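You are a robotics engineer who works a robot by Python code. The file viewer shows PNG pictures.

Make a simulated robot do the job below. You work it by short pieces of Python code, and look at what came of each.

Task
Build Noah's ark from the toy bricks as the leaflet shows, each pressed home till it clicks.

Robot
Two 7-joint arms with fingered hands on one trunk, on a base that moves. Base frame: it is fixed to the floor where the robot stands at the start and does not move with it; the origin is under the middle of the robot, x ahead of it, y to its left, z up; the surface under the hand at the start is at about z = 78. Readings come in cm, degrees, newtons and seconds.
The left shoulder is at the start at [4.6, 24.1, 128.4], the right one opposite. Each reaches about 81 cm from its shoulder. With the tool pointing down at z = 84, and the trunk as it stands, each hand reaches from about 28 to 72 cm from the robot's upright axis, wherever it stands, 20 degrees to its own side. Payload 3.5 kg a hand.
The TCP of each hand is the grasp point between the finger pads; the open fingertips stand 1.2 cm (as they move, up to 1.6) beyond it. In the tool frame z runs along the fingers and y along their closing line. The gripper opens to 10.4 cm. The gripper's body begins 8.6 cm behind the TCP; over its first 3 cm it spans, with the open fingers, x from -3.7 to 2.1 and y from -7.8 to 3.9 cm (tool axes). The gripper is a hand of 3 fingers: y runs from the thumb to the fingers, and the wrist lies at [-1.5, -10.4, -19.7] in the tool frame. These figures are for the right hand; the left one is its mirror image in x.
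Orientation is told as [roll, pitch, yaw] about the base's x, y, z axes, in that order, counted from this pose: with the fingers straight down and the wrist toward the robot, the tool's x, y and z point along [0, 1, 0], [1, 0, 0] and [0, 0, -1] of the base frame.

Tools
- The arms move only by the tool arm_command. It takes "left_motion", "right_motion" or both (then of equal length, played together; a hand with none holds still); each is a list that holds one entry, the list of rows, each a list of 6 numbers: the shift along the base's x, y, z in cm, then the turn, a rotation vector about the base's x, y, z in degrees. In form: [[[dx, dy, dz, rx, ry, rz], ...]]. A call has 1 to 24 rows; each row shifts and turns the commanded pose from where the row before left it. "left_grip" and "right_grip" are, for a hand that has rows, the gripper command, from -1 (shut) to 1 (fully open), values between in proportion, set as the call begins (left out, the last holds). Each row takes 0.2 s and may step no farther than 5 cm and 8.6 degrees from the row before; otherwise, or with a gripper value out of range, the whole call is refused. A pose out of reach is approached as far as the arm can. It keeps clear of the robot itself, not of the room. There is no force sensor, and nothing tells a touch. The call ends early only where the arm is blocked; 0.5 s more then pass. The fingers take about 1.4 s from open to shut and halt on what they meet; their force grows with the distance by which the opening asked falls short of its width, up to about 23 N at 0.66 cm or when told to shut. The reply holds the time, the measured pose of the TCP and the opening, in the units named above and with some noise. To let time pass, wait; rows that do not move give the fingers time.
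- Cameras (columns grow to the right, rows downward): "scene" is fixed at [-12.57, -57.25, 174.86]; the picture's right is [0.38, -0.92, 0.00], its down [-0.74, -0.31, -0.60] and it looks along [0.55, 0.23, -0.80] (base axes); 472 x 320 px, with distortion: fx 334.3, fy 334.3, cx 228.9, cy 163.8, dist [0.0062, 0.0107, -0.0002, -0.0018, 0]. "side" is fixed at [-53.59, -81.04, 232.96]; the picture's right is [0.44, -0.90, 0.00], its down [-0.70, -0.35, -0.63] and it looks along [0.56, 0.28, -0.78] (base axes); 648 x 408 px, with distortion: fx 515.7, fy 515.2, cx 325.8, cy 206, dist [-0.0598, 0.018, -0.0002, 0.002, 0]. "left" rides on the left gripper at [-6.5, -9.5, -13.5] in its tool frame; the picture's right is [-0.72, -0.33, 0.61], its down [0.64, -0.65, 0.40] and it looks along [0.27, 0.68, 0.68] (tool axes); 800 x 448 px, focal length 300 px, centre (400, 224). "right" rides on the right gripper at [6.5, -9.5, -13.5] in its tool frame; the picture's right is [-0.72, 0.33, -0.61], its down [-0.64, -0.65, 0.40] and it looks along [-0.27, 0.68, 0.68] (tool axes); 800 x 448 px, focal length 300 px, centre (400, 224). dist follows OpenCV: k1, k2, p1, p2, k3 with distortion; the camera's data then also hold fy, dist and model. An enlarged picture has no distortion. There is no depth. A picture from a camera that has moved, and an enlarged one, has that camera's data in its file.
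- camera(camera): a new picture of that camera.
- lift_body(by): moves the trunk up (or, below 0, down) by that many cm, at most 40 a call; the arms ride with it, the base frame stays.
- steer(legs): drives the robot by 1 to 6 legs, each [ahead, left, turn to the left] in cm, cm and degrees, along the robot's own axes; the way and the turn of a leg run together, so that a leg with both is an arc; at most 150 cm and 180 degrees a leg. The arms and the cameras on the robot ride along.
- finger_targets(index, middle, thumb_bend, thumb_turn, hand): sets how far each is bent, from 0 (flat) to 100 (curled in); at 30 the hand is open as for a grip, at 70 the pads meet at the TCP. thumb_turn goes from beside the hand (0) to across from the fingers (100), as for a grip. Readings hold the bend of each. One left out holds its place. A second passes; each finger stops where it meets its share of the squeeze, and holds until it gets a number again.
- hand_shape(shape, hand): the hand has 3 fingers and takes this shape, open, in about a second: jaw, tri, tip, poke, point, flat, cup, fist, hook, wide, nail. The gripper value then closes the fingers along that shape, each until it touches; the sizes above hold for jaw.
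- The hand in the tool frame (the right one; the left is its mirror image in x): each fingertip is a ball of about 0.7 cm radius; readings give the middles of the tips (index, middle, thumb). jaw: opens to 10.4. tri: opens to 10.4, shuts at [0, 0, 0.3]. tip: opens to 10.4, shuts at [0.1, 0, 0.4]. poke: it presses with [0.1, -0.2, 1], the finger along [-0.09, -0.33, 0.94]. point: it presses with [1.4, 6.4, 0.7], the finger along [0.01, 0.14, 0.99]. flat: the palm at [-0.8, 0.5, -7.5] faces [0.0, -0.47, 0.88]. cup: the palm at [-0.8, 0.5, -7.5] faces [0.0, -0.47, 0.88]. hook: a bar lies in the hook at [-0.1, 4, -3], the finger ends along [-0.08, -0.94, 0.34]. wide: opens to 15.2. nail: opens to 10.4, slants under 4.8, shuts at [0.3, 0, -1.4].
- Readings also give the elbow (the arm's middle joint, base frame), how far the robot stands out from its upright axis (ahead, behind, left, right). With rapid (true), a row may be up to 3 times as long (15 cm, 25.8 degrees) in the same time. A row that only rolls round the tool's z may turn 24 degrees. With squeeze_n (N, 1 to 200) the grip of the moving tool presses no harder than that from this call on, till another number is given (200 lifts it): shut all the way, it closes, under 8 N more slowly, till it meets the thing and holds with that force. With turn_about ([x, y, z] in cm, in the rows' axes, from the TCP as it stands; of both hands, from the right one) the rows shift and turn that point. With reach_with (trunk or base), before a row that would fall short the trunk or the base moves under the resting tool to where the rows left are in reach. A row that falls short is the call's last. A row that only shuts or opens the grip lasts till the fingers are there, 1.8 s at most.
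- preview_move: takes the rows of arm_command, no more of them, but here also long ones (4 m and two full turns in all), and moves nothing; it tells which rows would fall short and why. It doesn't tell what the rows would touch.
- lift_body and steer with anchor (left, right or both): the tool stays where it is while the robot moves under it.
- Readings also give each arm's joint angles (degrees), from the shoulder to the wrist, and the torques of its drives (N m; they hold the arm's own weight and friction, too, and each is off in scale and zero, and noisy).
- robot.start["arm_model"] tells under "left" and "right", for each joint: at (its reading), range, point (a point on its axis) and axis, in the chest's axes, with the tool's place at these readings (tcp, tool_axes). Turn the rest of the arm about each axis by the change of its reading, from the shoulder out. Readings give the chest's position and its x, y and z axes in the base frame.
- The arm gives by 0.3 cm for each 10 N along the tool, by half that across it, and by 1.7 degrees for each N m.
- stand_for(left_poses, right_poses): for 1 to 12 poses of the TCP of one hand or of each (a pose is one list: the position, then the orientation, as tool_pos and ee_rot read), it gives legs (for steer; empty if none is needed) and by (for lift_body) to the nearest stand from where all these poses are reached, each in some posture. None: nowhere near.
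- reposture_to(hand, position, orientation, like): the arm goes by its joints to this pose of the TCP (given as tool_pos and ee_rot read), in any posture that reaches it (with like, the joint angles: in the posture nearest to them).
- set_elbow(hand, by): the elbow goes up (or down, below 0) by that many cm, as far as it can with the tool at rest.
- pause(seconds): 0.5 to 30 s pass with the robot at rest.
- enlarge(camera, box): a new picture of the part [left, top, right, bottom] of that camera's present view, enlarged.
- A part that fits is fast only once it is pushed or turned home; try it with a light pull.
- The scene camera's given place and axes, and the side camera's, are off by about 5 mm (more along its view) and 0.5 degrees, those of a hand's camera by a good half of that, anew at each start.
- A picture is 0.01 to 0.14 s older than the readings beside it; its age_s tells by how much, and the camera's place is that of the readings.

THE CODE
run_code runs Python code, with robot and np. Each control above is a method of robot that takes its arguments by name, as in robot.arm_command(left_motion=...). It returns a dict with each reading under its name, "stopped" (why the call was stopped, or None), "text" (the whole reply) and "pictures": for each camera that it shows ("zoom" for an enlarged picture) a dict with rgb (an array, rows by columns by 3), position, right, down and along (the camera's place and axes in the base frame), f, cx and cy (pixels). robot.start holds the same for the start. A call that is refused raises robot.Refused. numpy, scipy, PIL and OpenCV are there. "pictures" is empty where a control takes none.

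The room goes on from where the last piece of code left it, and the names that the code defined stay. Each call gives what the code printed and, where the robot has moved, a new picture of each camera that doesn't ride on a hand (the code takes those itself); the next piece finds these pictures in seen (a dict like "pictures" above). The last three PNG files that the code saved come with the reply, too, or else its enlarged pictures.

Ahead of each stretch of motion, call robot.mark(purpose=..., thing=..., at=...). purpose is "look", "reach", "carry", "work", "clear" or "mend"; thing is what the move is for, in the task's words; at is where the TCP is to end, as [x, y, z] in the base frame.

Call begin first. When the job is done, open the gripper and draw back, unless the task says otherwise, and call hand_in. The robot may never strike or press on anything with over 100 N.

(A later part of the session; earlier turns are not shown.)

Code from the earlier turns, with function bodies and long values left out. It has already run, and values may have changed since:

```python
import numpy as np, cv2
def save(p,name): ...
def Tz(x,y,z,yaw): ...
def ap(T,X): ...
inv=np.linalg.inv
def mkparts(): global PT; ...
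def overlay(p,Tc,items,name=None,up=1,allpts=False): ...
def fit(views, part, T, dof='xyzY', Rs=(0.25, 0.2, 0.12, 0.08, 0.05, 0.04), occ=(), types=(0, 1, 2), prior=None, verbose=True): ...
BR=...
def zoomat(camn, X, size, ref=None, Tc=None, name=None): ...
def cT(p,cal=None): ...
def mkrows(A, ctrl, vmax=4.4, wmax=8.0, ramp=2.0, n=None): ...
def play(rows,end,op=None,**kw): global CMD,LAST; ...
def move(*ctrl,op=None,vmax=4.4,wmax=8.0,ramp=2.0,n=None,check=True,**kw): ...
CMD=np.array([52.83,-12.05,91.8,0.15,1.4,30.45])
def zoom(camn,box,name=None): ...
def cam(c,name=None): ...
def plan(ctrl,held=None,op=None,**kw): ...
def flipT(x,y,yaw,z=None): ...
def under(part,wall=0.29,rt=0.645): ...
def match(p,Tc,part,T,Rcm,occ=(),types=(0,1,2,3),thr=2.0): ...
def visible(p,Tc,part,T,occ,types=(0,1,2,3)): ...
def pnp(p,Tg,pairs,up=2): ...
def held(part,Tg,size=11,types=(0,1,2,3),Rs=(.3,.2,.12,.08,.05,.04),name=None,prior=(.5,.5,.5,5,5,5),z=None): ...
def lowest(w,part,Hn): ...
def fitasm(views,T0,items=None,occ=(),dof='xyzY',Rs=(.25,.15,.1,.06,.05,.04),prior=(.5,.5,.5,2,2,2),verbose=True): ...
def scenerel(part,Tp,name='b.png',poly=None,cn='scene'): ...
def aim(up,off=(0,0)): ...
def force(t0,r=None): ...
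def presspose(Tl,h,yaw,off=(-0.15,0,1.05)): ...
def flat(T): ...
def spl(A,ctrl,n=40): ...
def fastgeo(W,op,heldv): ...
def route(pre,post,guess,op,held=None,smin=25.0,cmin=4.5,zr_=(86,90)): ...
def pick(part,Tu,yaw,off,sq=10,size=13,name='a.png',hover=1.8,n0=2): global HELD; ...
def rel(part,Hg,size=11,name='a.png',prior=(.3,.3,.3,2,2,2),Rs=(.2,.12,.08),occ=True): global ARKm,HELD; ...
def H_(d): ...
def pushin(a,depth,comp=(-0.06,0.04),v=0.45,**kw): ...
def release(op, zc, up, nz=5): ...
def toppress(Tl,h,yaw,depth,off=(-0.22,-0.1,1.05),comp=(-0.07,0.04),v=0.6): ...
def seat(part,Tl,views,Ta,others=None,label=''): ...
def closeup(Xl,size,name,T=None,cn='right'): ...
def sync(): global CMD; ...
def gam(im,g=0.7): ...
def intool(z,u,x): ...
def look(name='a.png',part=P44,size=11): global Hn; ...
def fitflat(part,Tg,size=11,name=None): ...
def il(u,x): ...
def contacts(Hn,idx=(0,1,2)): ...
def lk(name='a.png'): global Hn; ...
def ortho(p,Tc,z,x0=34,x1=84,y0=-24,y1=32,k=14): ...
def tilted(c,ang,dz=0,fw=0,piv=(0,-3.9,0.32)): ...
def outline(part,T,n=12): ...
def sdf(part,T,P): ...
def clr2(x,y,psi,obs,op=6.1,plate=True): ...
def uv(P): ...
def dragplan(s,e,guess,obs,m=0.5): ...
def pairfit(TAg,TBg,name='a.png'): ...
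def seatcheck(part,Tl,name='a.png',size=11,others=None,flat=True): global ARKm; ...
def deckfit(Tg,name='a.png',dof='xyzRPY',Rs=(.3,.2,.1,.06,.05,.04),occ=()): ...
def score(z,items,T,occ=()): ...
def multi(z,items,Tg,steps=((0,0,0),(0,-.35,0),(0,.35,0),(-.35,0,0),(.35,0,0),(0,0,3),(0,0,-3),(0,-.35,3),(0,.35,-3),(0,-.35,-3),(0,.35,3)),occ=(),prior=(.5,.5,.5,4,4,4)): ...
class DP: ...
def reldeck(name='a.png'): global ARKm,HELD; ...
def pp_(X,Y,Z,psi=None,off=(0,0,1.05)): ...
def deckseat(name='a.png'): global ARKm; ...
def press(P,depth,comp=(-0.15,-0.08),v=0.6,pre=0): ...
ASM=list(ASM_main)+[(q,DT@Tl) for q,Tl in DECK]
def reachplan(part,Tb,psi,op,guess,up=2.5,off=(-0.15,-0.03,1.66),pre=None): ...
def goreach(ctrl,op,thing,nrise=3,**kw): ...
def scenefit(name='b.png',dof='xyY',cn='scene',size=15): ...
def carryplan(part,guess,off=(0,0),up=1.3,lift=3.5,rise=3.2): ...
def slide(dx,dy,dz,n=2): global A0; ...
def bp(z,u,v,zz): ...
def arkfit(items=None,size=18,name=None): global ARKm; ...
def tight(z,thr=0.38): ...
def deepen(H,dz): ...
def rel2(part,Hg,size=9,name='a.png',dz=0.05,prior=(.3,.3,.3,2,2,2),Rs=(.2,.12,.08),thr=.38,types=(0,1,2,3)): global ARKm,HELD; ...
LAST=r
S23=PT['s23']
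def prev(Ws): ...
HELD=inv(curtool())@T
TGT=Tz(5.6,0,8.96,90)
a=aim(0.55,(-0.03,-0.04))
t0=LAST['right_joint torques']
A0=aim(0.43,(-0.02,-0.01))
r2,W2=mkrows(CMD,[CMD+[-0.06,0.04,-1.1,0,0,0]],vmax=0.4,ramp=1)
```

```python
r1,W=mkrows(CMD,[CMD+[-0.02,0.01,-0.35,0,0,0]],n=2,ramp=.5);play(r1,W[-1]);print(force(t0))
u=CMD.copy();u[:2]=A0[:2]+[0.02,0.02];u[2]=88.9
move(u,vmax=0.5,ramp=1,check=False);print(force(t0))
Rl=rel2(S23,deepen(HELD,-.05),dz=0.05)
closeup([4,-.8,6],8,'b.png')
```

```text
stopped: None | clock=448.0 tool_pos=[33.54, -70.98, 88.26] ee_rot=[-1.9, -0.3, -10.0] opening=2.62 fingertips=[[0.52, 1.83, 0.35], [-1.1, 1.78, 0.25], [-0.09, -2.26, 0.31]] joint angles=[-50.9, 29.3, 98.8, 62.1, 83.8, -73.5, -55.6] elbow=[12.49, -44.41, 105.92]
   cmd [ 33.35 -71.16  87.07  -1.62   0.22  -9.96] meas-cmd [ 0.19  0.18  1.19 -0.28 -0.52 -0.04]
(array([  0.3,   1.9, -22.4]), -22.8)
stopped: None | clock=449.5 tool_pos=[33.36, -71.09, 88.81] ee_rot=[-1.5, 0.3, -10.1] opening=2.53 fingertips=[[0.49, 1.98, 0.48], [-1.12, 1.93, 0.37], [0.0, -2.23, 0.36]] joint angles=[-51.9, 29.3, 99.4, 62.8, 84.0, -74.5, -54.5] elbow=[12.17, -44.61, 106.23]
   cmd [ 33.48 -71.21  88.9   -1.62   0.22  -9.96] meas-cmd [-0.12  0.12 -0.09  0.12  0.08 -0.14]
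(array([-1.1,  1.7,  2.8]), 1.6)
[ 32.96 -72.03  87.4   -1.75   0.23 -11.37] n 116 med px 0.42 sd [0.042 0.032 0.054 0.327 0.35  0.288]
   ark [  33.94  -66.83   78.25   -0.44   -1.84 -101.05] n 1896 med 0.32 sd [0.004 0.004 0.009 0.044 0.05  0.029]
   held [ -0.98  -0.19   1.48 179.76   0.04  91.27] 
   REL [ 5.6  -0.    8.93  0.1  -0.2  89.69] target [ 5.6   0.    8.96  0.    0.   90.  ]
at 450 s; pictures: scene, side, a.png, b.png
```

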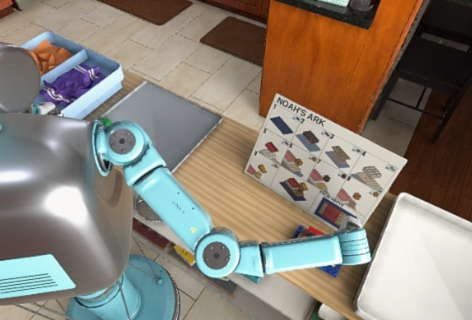

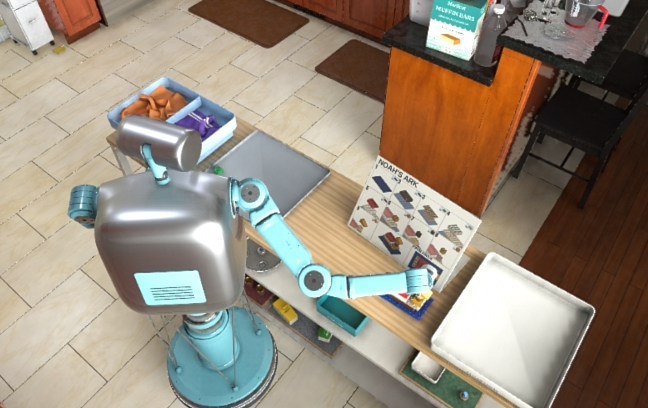

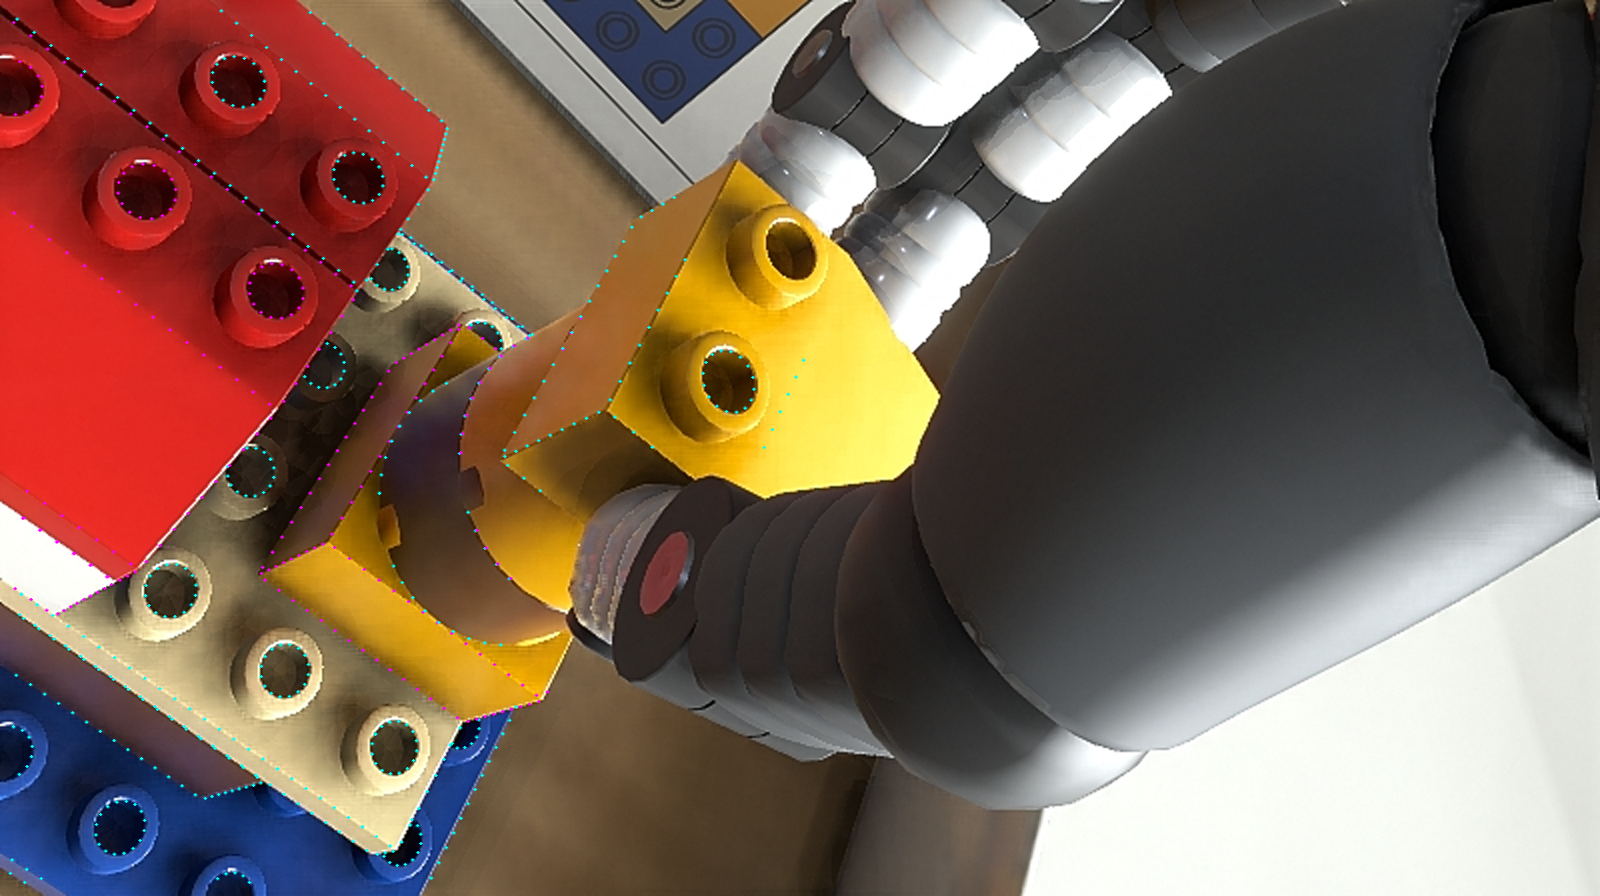

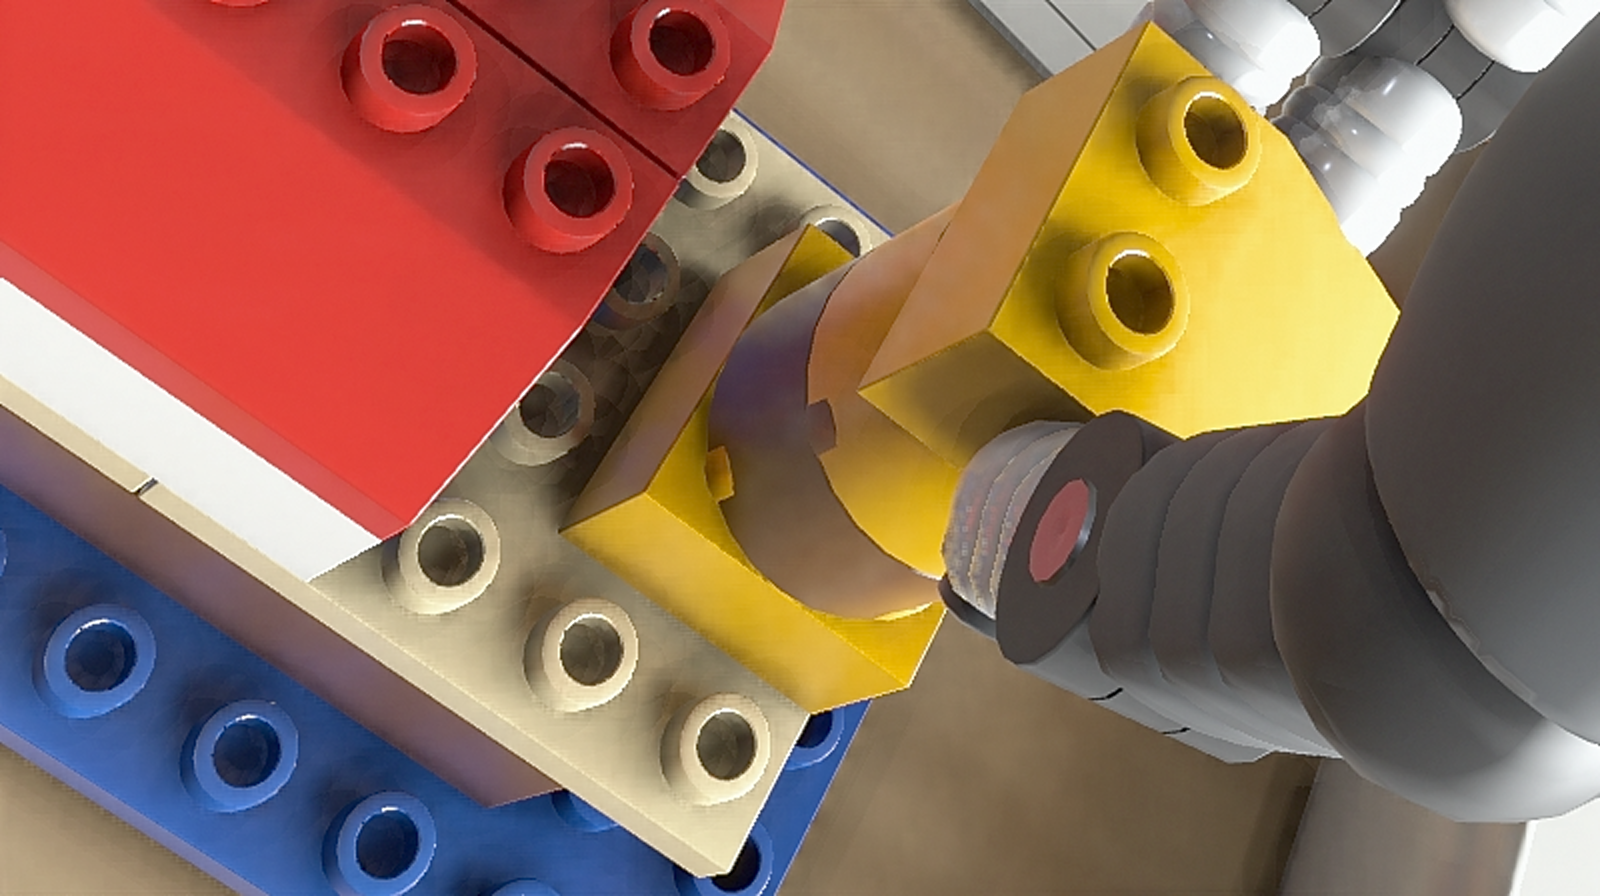

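```python
robot.mark(purpose='clear',thing='ark',at=[33.4,-70.5,92.5])
A0=CMD.copy();A0[:2]+=[0.03,0.05]
release(5.2,88.42,[[33.5,-71.1,90.5,0,0,-10],[33.4,-70.5,92.5,0,0,-10]],nz=3)
ASM.append((S23,TGT.copy()))
T=arkfit(ASM,size=20,name='a.png')
closeup([-1.5,-2,3],9,'b.png');closeup([4.8,-1,6],9,'c.png')
```

```text
stopped: None | clock=450.3 tool_pos=[33.48, -71.05, 88.37] ee_rot=[-1.5, 0.3, -10.1] opening=2.53 fingertips=[[0.49, 1.98, 0.48], [-1.12, 1.93, 0.37], [0.0, -2.23, 0.36]] joint angles=[-51.4, 29.2, 99.0, 62.7, 83.8, -74.2, -54.8] elbow=[12.24, -44.5, 105.9]
   cmd [ 33.51 -71.16  88.42  -1.62   0.22  -9.96] meas-cmd [-0.03  0.11 -0.05  0.12  0.08 -0.14]
stopped: None | clock=453.5 tool_pos=[33.29, -70.43, 92.51] ee_rot=[-0.2, 0.0, -10.1] opening=5.06 fingertips=[[0.6, 3.34, 0.43], [-1.08, 3.31, 0.33], [0.1, -3.48, 0.33]] joint angles=[-52.7, 29.6, 105.3, 66.3, 82.3, -80.9, -50.5] elbow=[11.99, -44.67, 106.77]
   cmd [ 33.4 -70.5  92.5   0.    0.  -10. ] meas-cmd [-0.11  0.07  0.01 -0.2   0.   -0.1 ]
   ark [  34.17  -66.55   78.04    0.13   -0.14 -100.97] n 1468 med 0.31 sd [0.005 0.005 0.013 0.056 0.051 0.034]
   scores [1250, 1246, 1243, 1243, 1243, 653, 619, 538, 429, 384, 379] 1269
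at 453 s; pictures: scene, side, a.png, b.png, c.png
```

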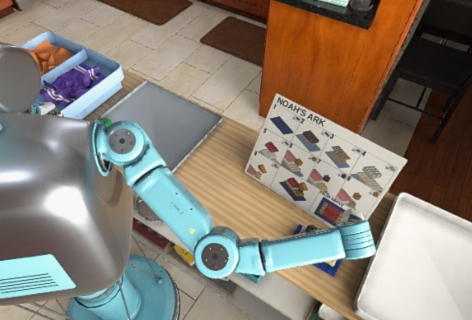

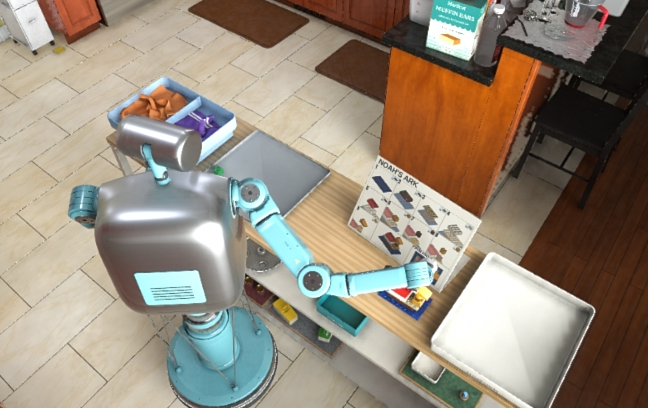

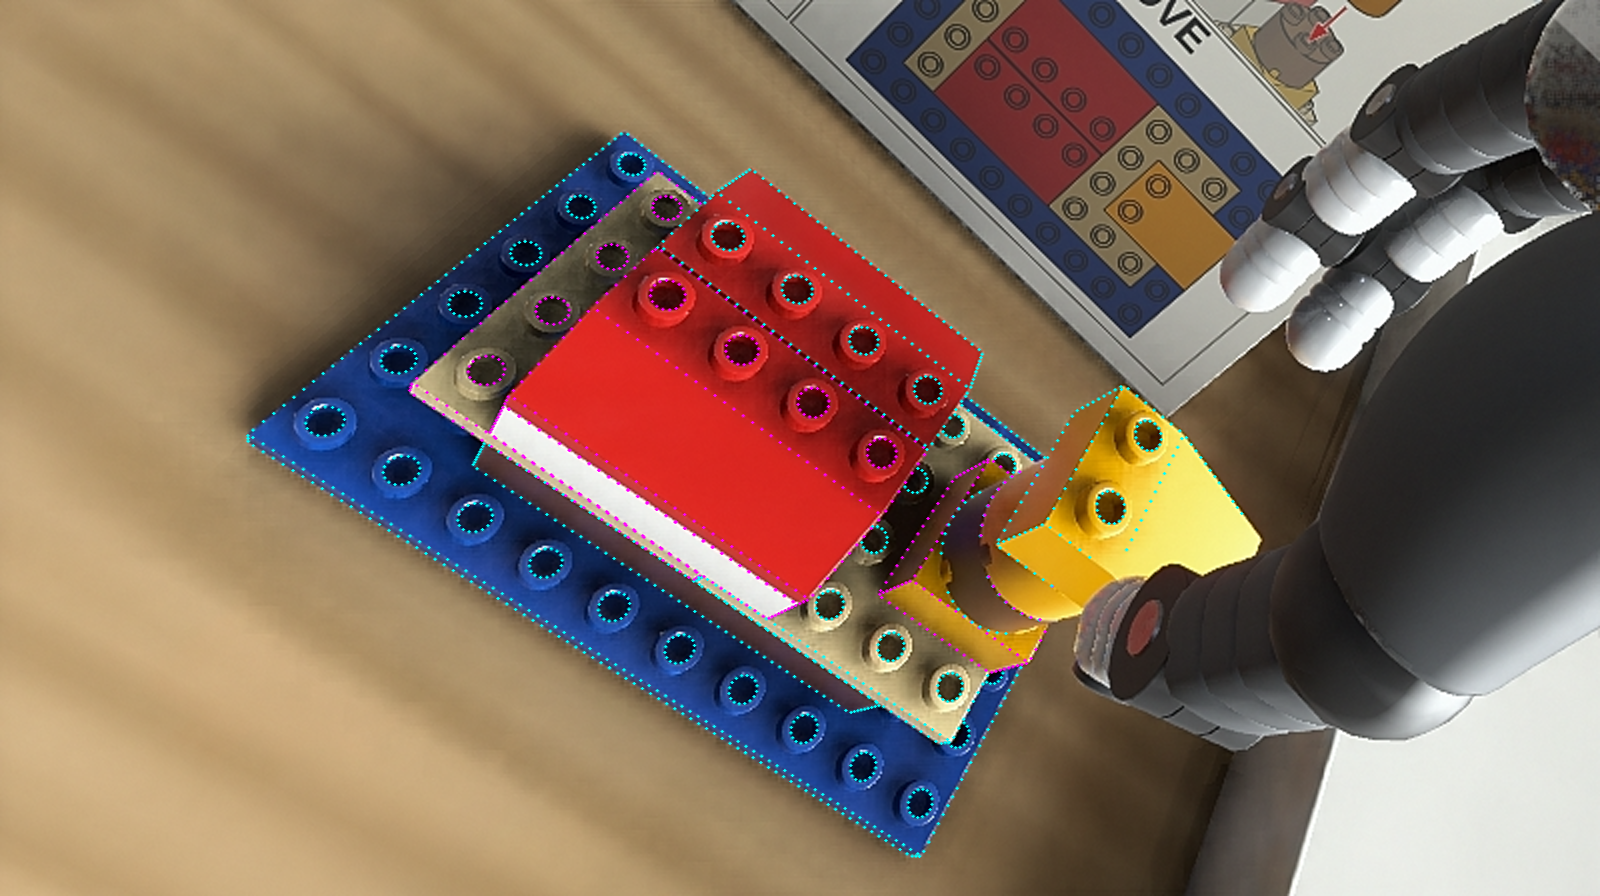

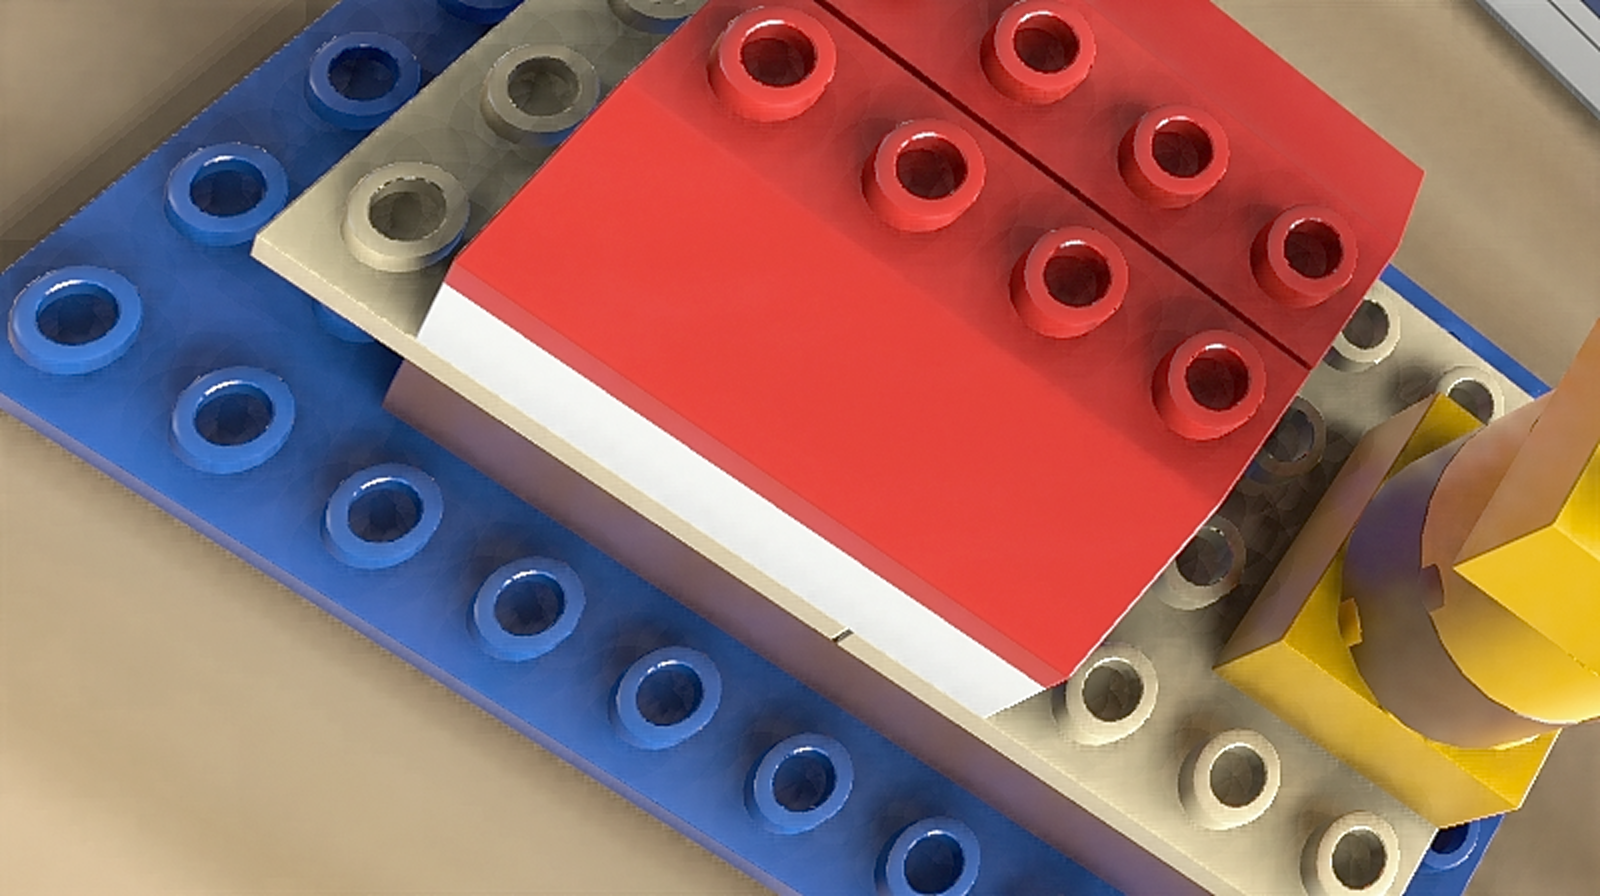

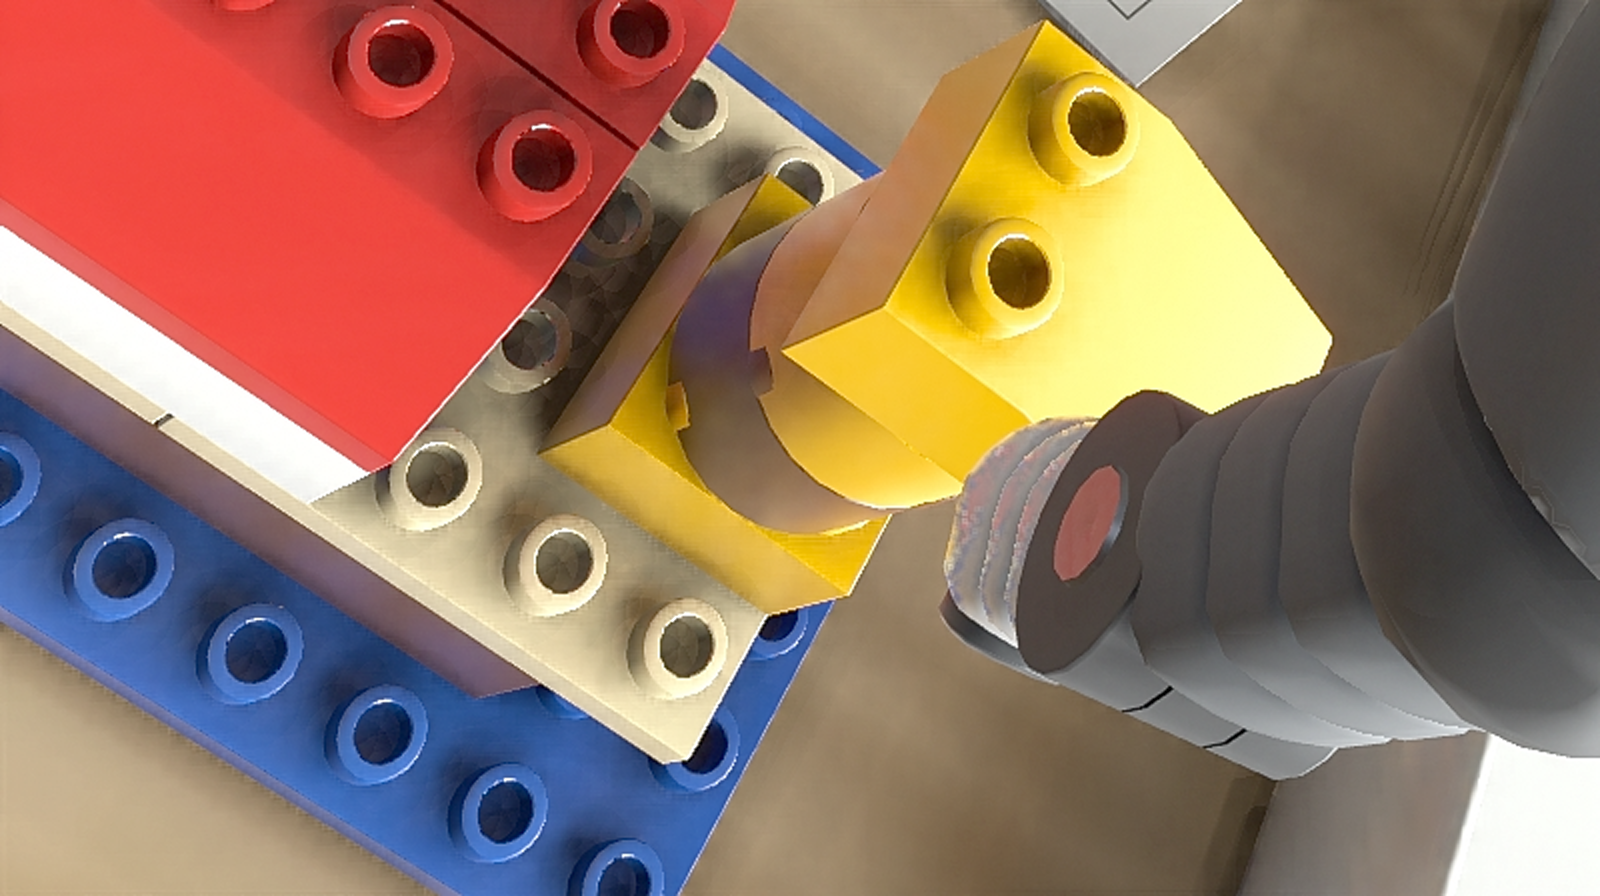

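```python
ctrl=[[33.6,-68,95,0,0,-8],[35,-58,96,0,0,-3],[37,-49,96,0,0,0]]
s_,c_,ok,W=plan(ctrl,op=10.4)
if ok and c_>4:
    robot.mark(purpose='clear',thing='ark',at=[37,-49,96])
    move(*ctrl,op=10.4,squeeze_n=200)
    ARK=Tz(34.17,-66.55,77.98,-100.97)
    Ts=scenefit('a.png',size=17)
    z=zoomat('side',ap(ARK,[0,0,5]),17,Tc=cT(cam('side')));save(cv2.resize(z['rgb'],None,fx=2.4,fy=2.4,interpolation=cv2.INTER_CUBIC),'b.png')
    zl=zoom('scene',[255,165,385,265]);save(cv2.resize(zl['rgb'],None,fx=3,fy=3,interpolation=cv2.INTER_CUBIC),'c.png')
```

```text
rows 8 swd min/max 32.2 51.9 at [ 37. -49.  96.   0.   0.   0.] leaflet 8.7 at [ 33.4 -70.5  92.5   0.    0.  -10. ]
every row is in reach
stopped: None | clock=455.4 tool_pos=[37.04, -48.79, 96.02] ee_rot=[0.2, 0.0, -0.4] opening=9.84 fingertips=[[0.58, 5.75, 0.34], [-1.16, 5.86, 0.39], [-0.02, -5.87, 0.22]] joint angles=[-46.9, 10.1, 100.8, 124.7, 82.5, -87.3, -20.2] elbow=[5.35, -37.98, 101.87]
   cmd [ 37. -49.  96.   0.   0.   0.] meas-cmd [ 0.04  0.21  0.02  0.2   0.   -0.4 ]
   ark [  34.18  -66.47   77.98    0.      0.   -101.  ] n 1575 med 0.28 sd [0.003 0.004 0.038]
at 455 s; pictures: scene, side, a.png, b.png, c.png
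```

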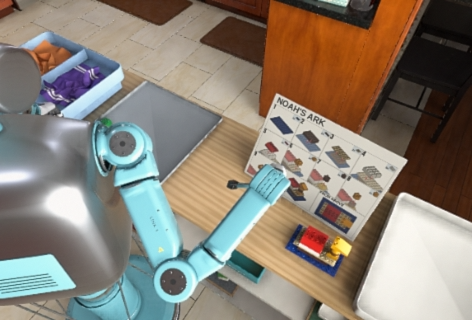

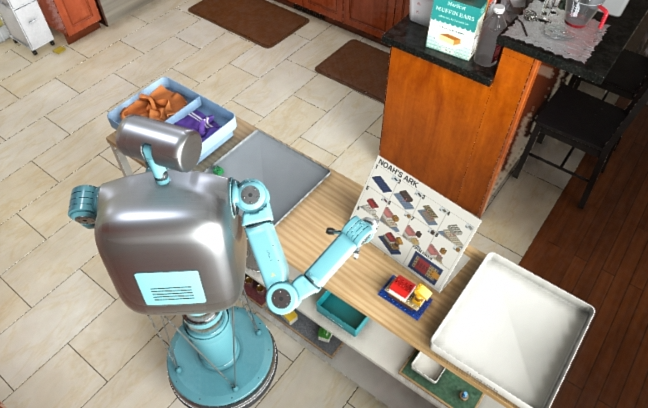

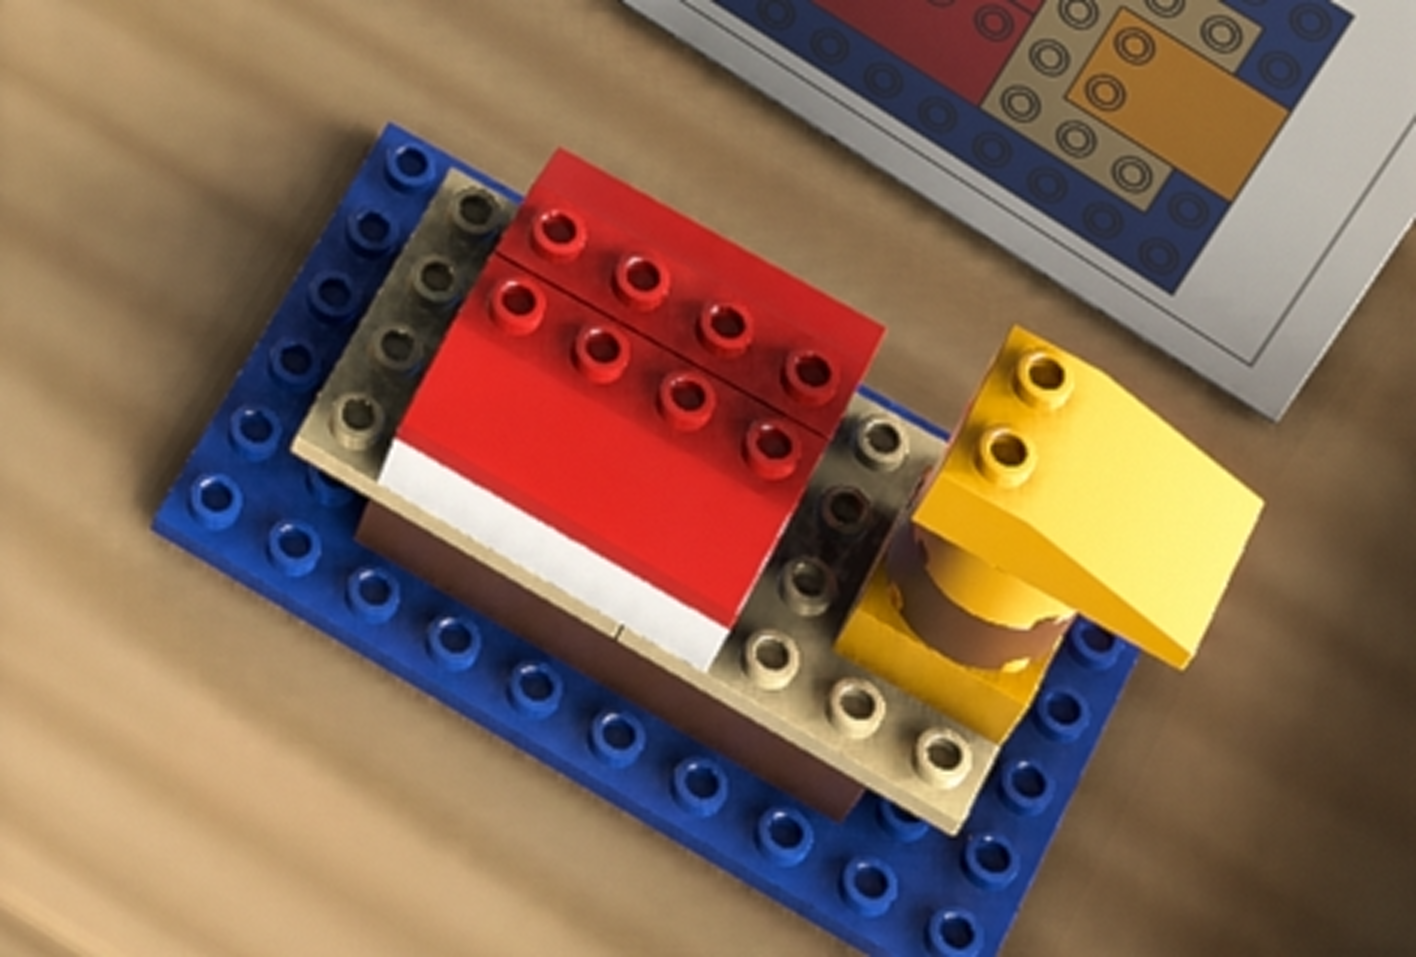

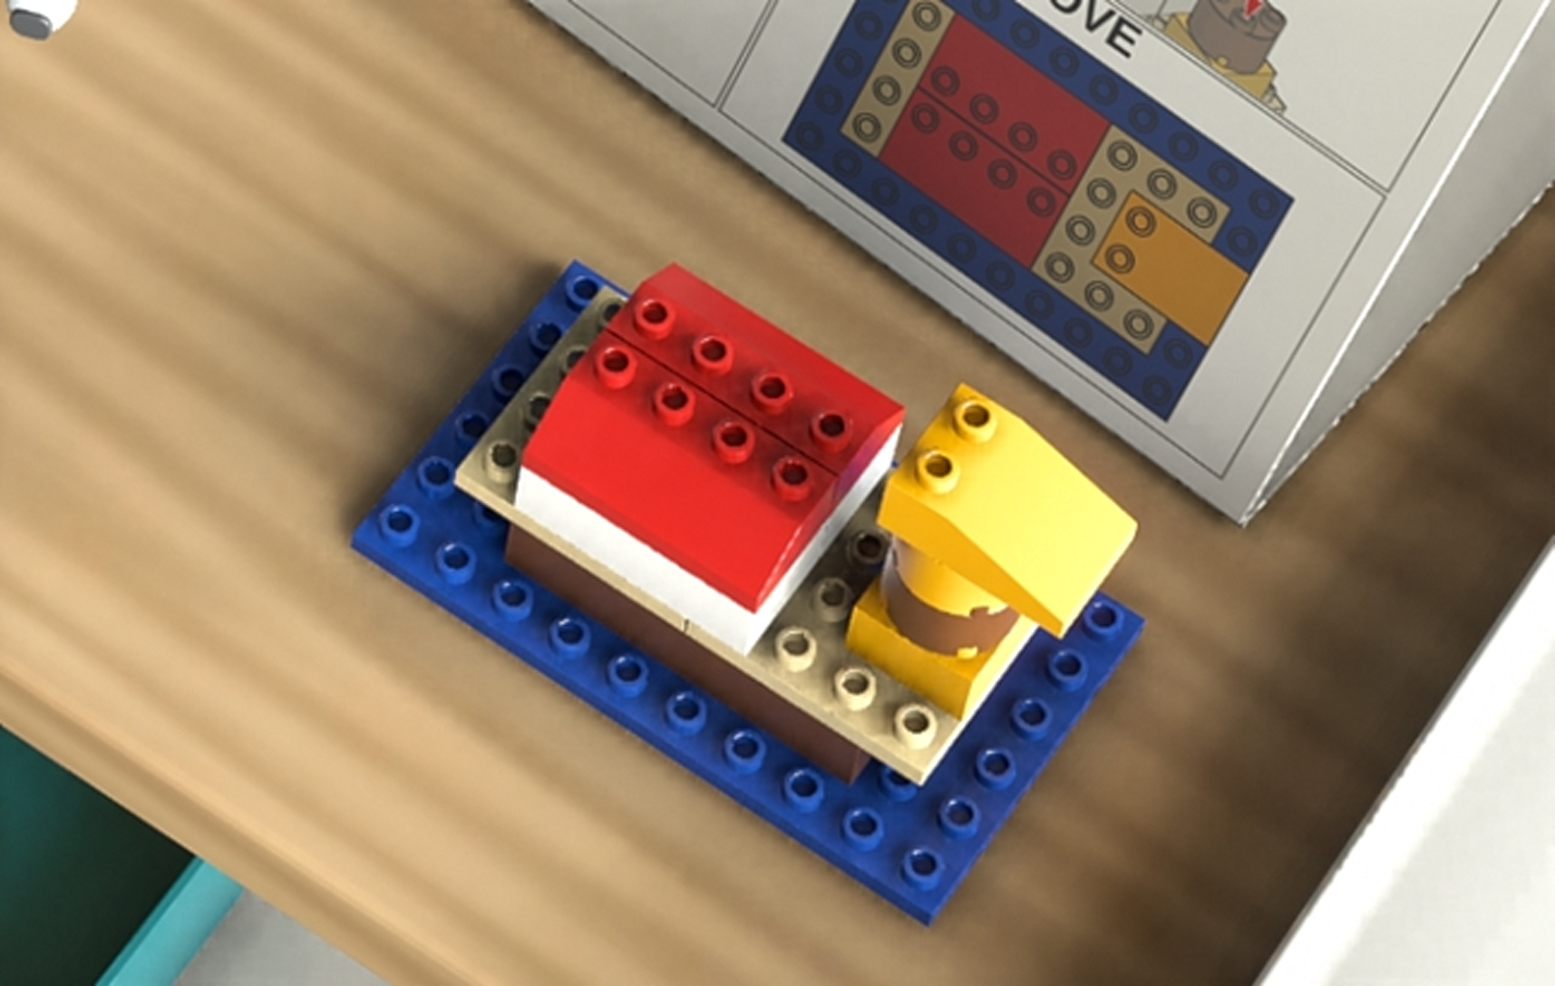

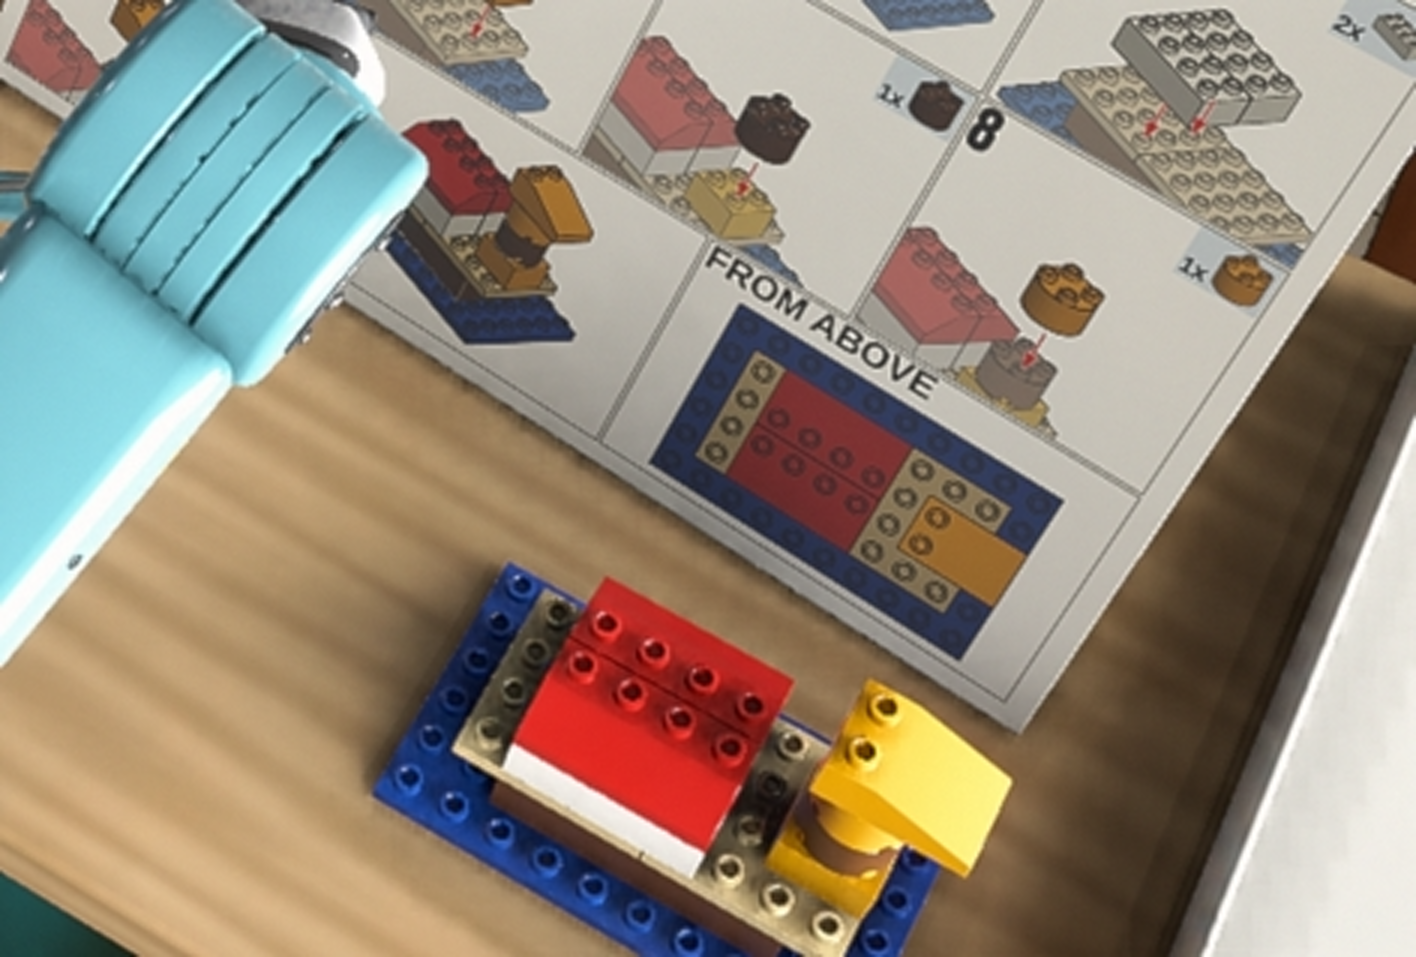

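```python
names=['base','brown1','brown2','plate-','plate+','white1','white2','red near','red far','y22','brown round','yellow round','yellow slope']
zs=zoomat('scene',ap(ARK,[0,0,5]),17,Tc=cT(cam('scene')))
Ta=fitasm([(zs,cT(zs))],ARK,dof='xyY',Rs=(.2,.1,.06))
for i,(q,Tl) in enumerate(ASM):
    oc=[(p,Ta@Tq) for k,(p,Tq) in enumerate(ASM) if k!=i]
    try:
        T=fit([(zs,cT(zs))],q,Ta@Tl,dof='z',occ=oc,types=(0,1),Rs=(.2,.12,.08,.06),verbose=False);print(names[i],round(float((inv(Ta)@T)[2,3]-Tl[2,3]),3))
    except Exception as e: print(names[i],'not visible enough')
save(overlay(zs,cT(zs),[(q,Ta@Tl) for q,Tl in ASM],None,3),'a.png')
zl=cam('left');save(overlay(zl,cT(zl),[(PT[BR[n][0]],BR[n][1]) for n in ['red24','green']],None,2),'b.png')
```

```text
ark [  34.19  -66.47   77.98    0.      0.   -101.02] n 1551 med 0.28 sd [0.003 0.004 0.04 ]
base -0.017
brown1 not visible enough
brown2 0.002
plate- 0.013
plate+ 0.01
white1 0.064
white2 not visible enough
red near -0.039
red far 0.016
y22 0.089
brown round 0.027
yellow round 0.004
yellow slope -0.026
at 455 s; pictures: a.png, b.png
```

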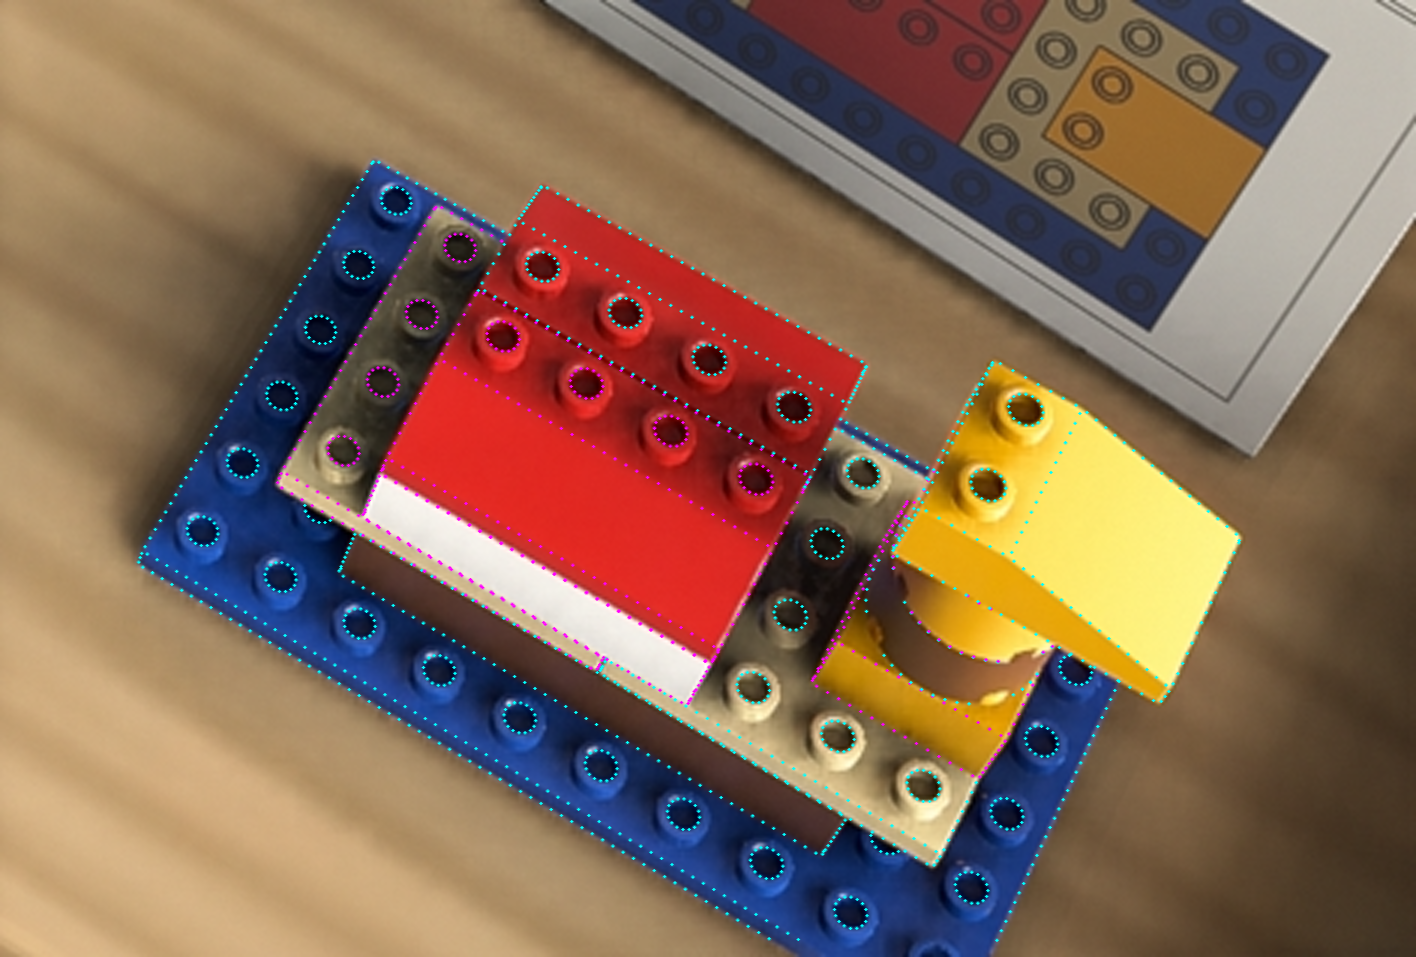

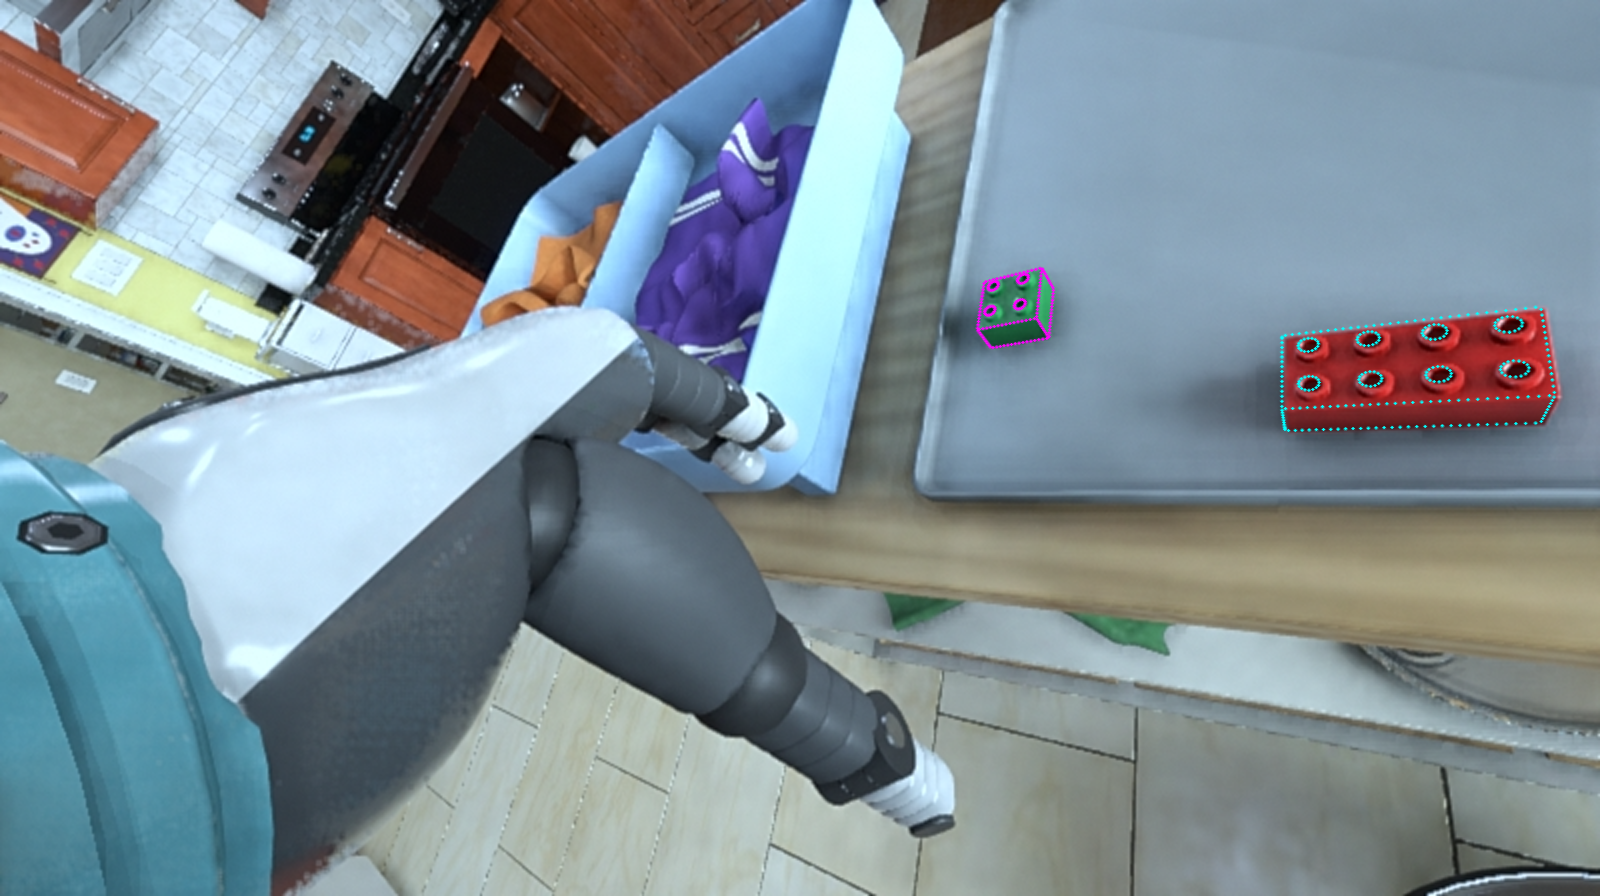

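Request:
hand_in()

```text
Handed in.
```

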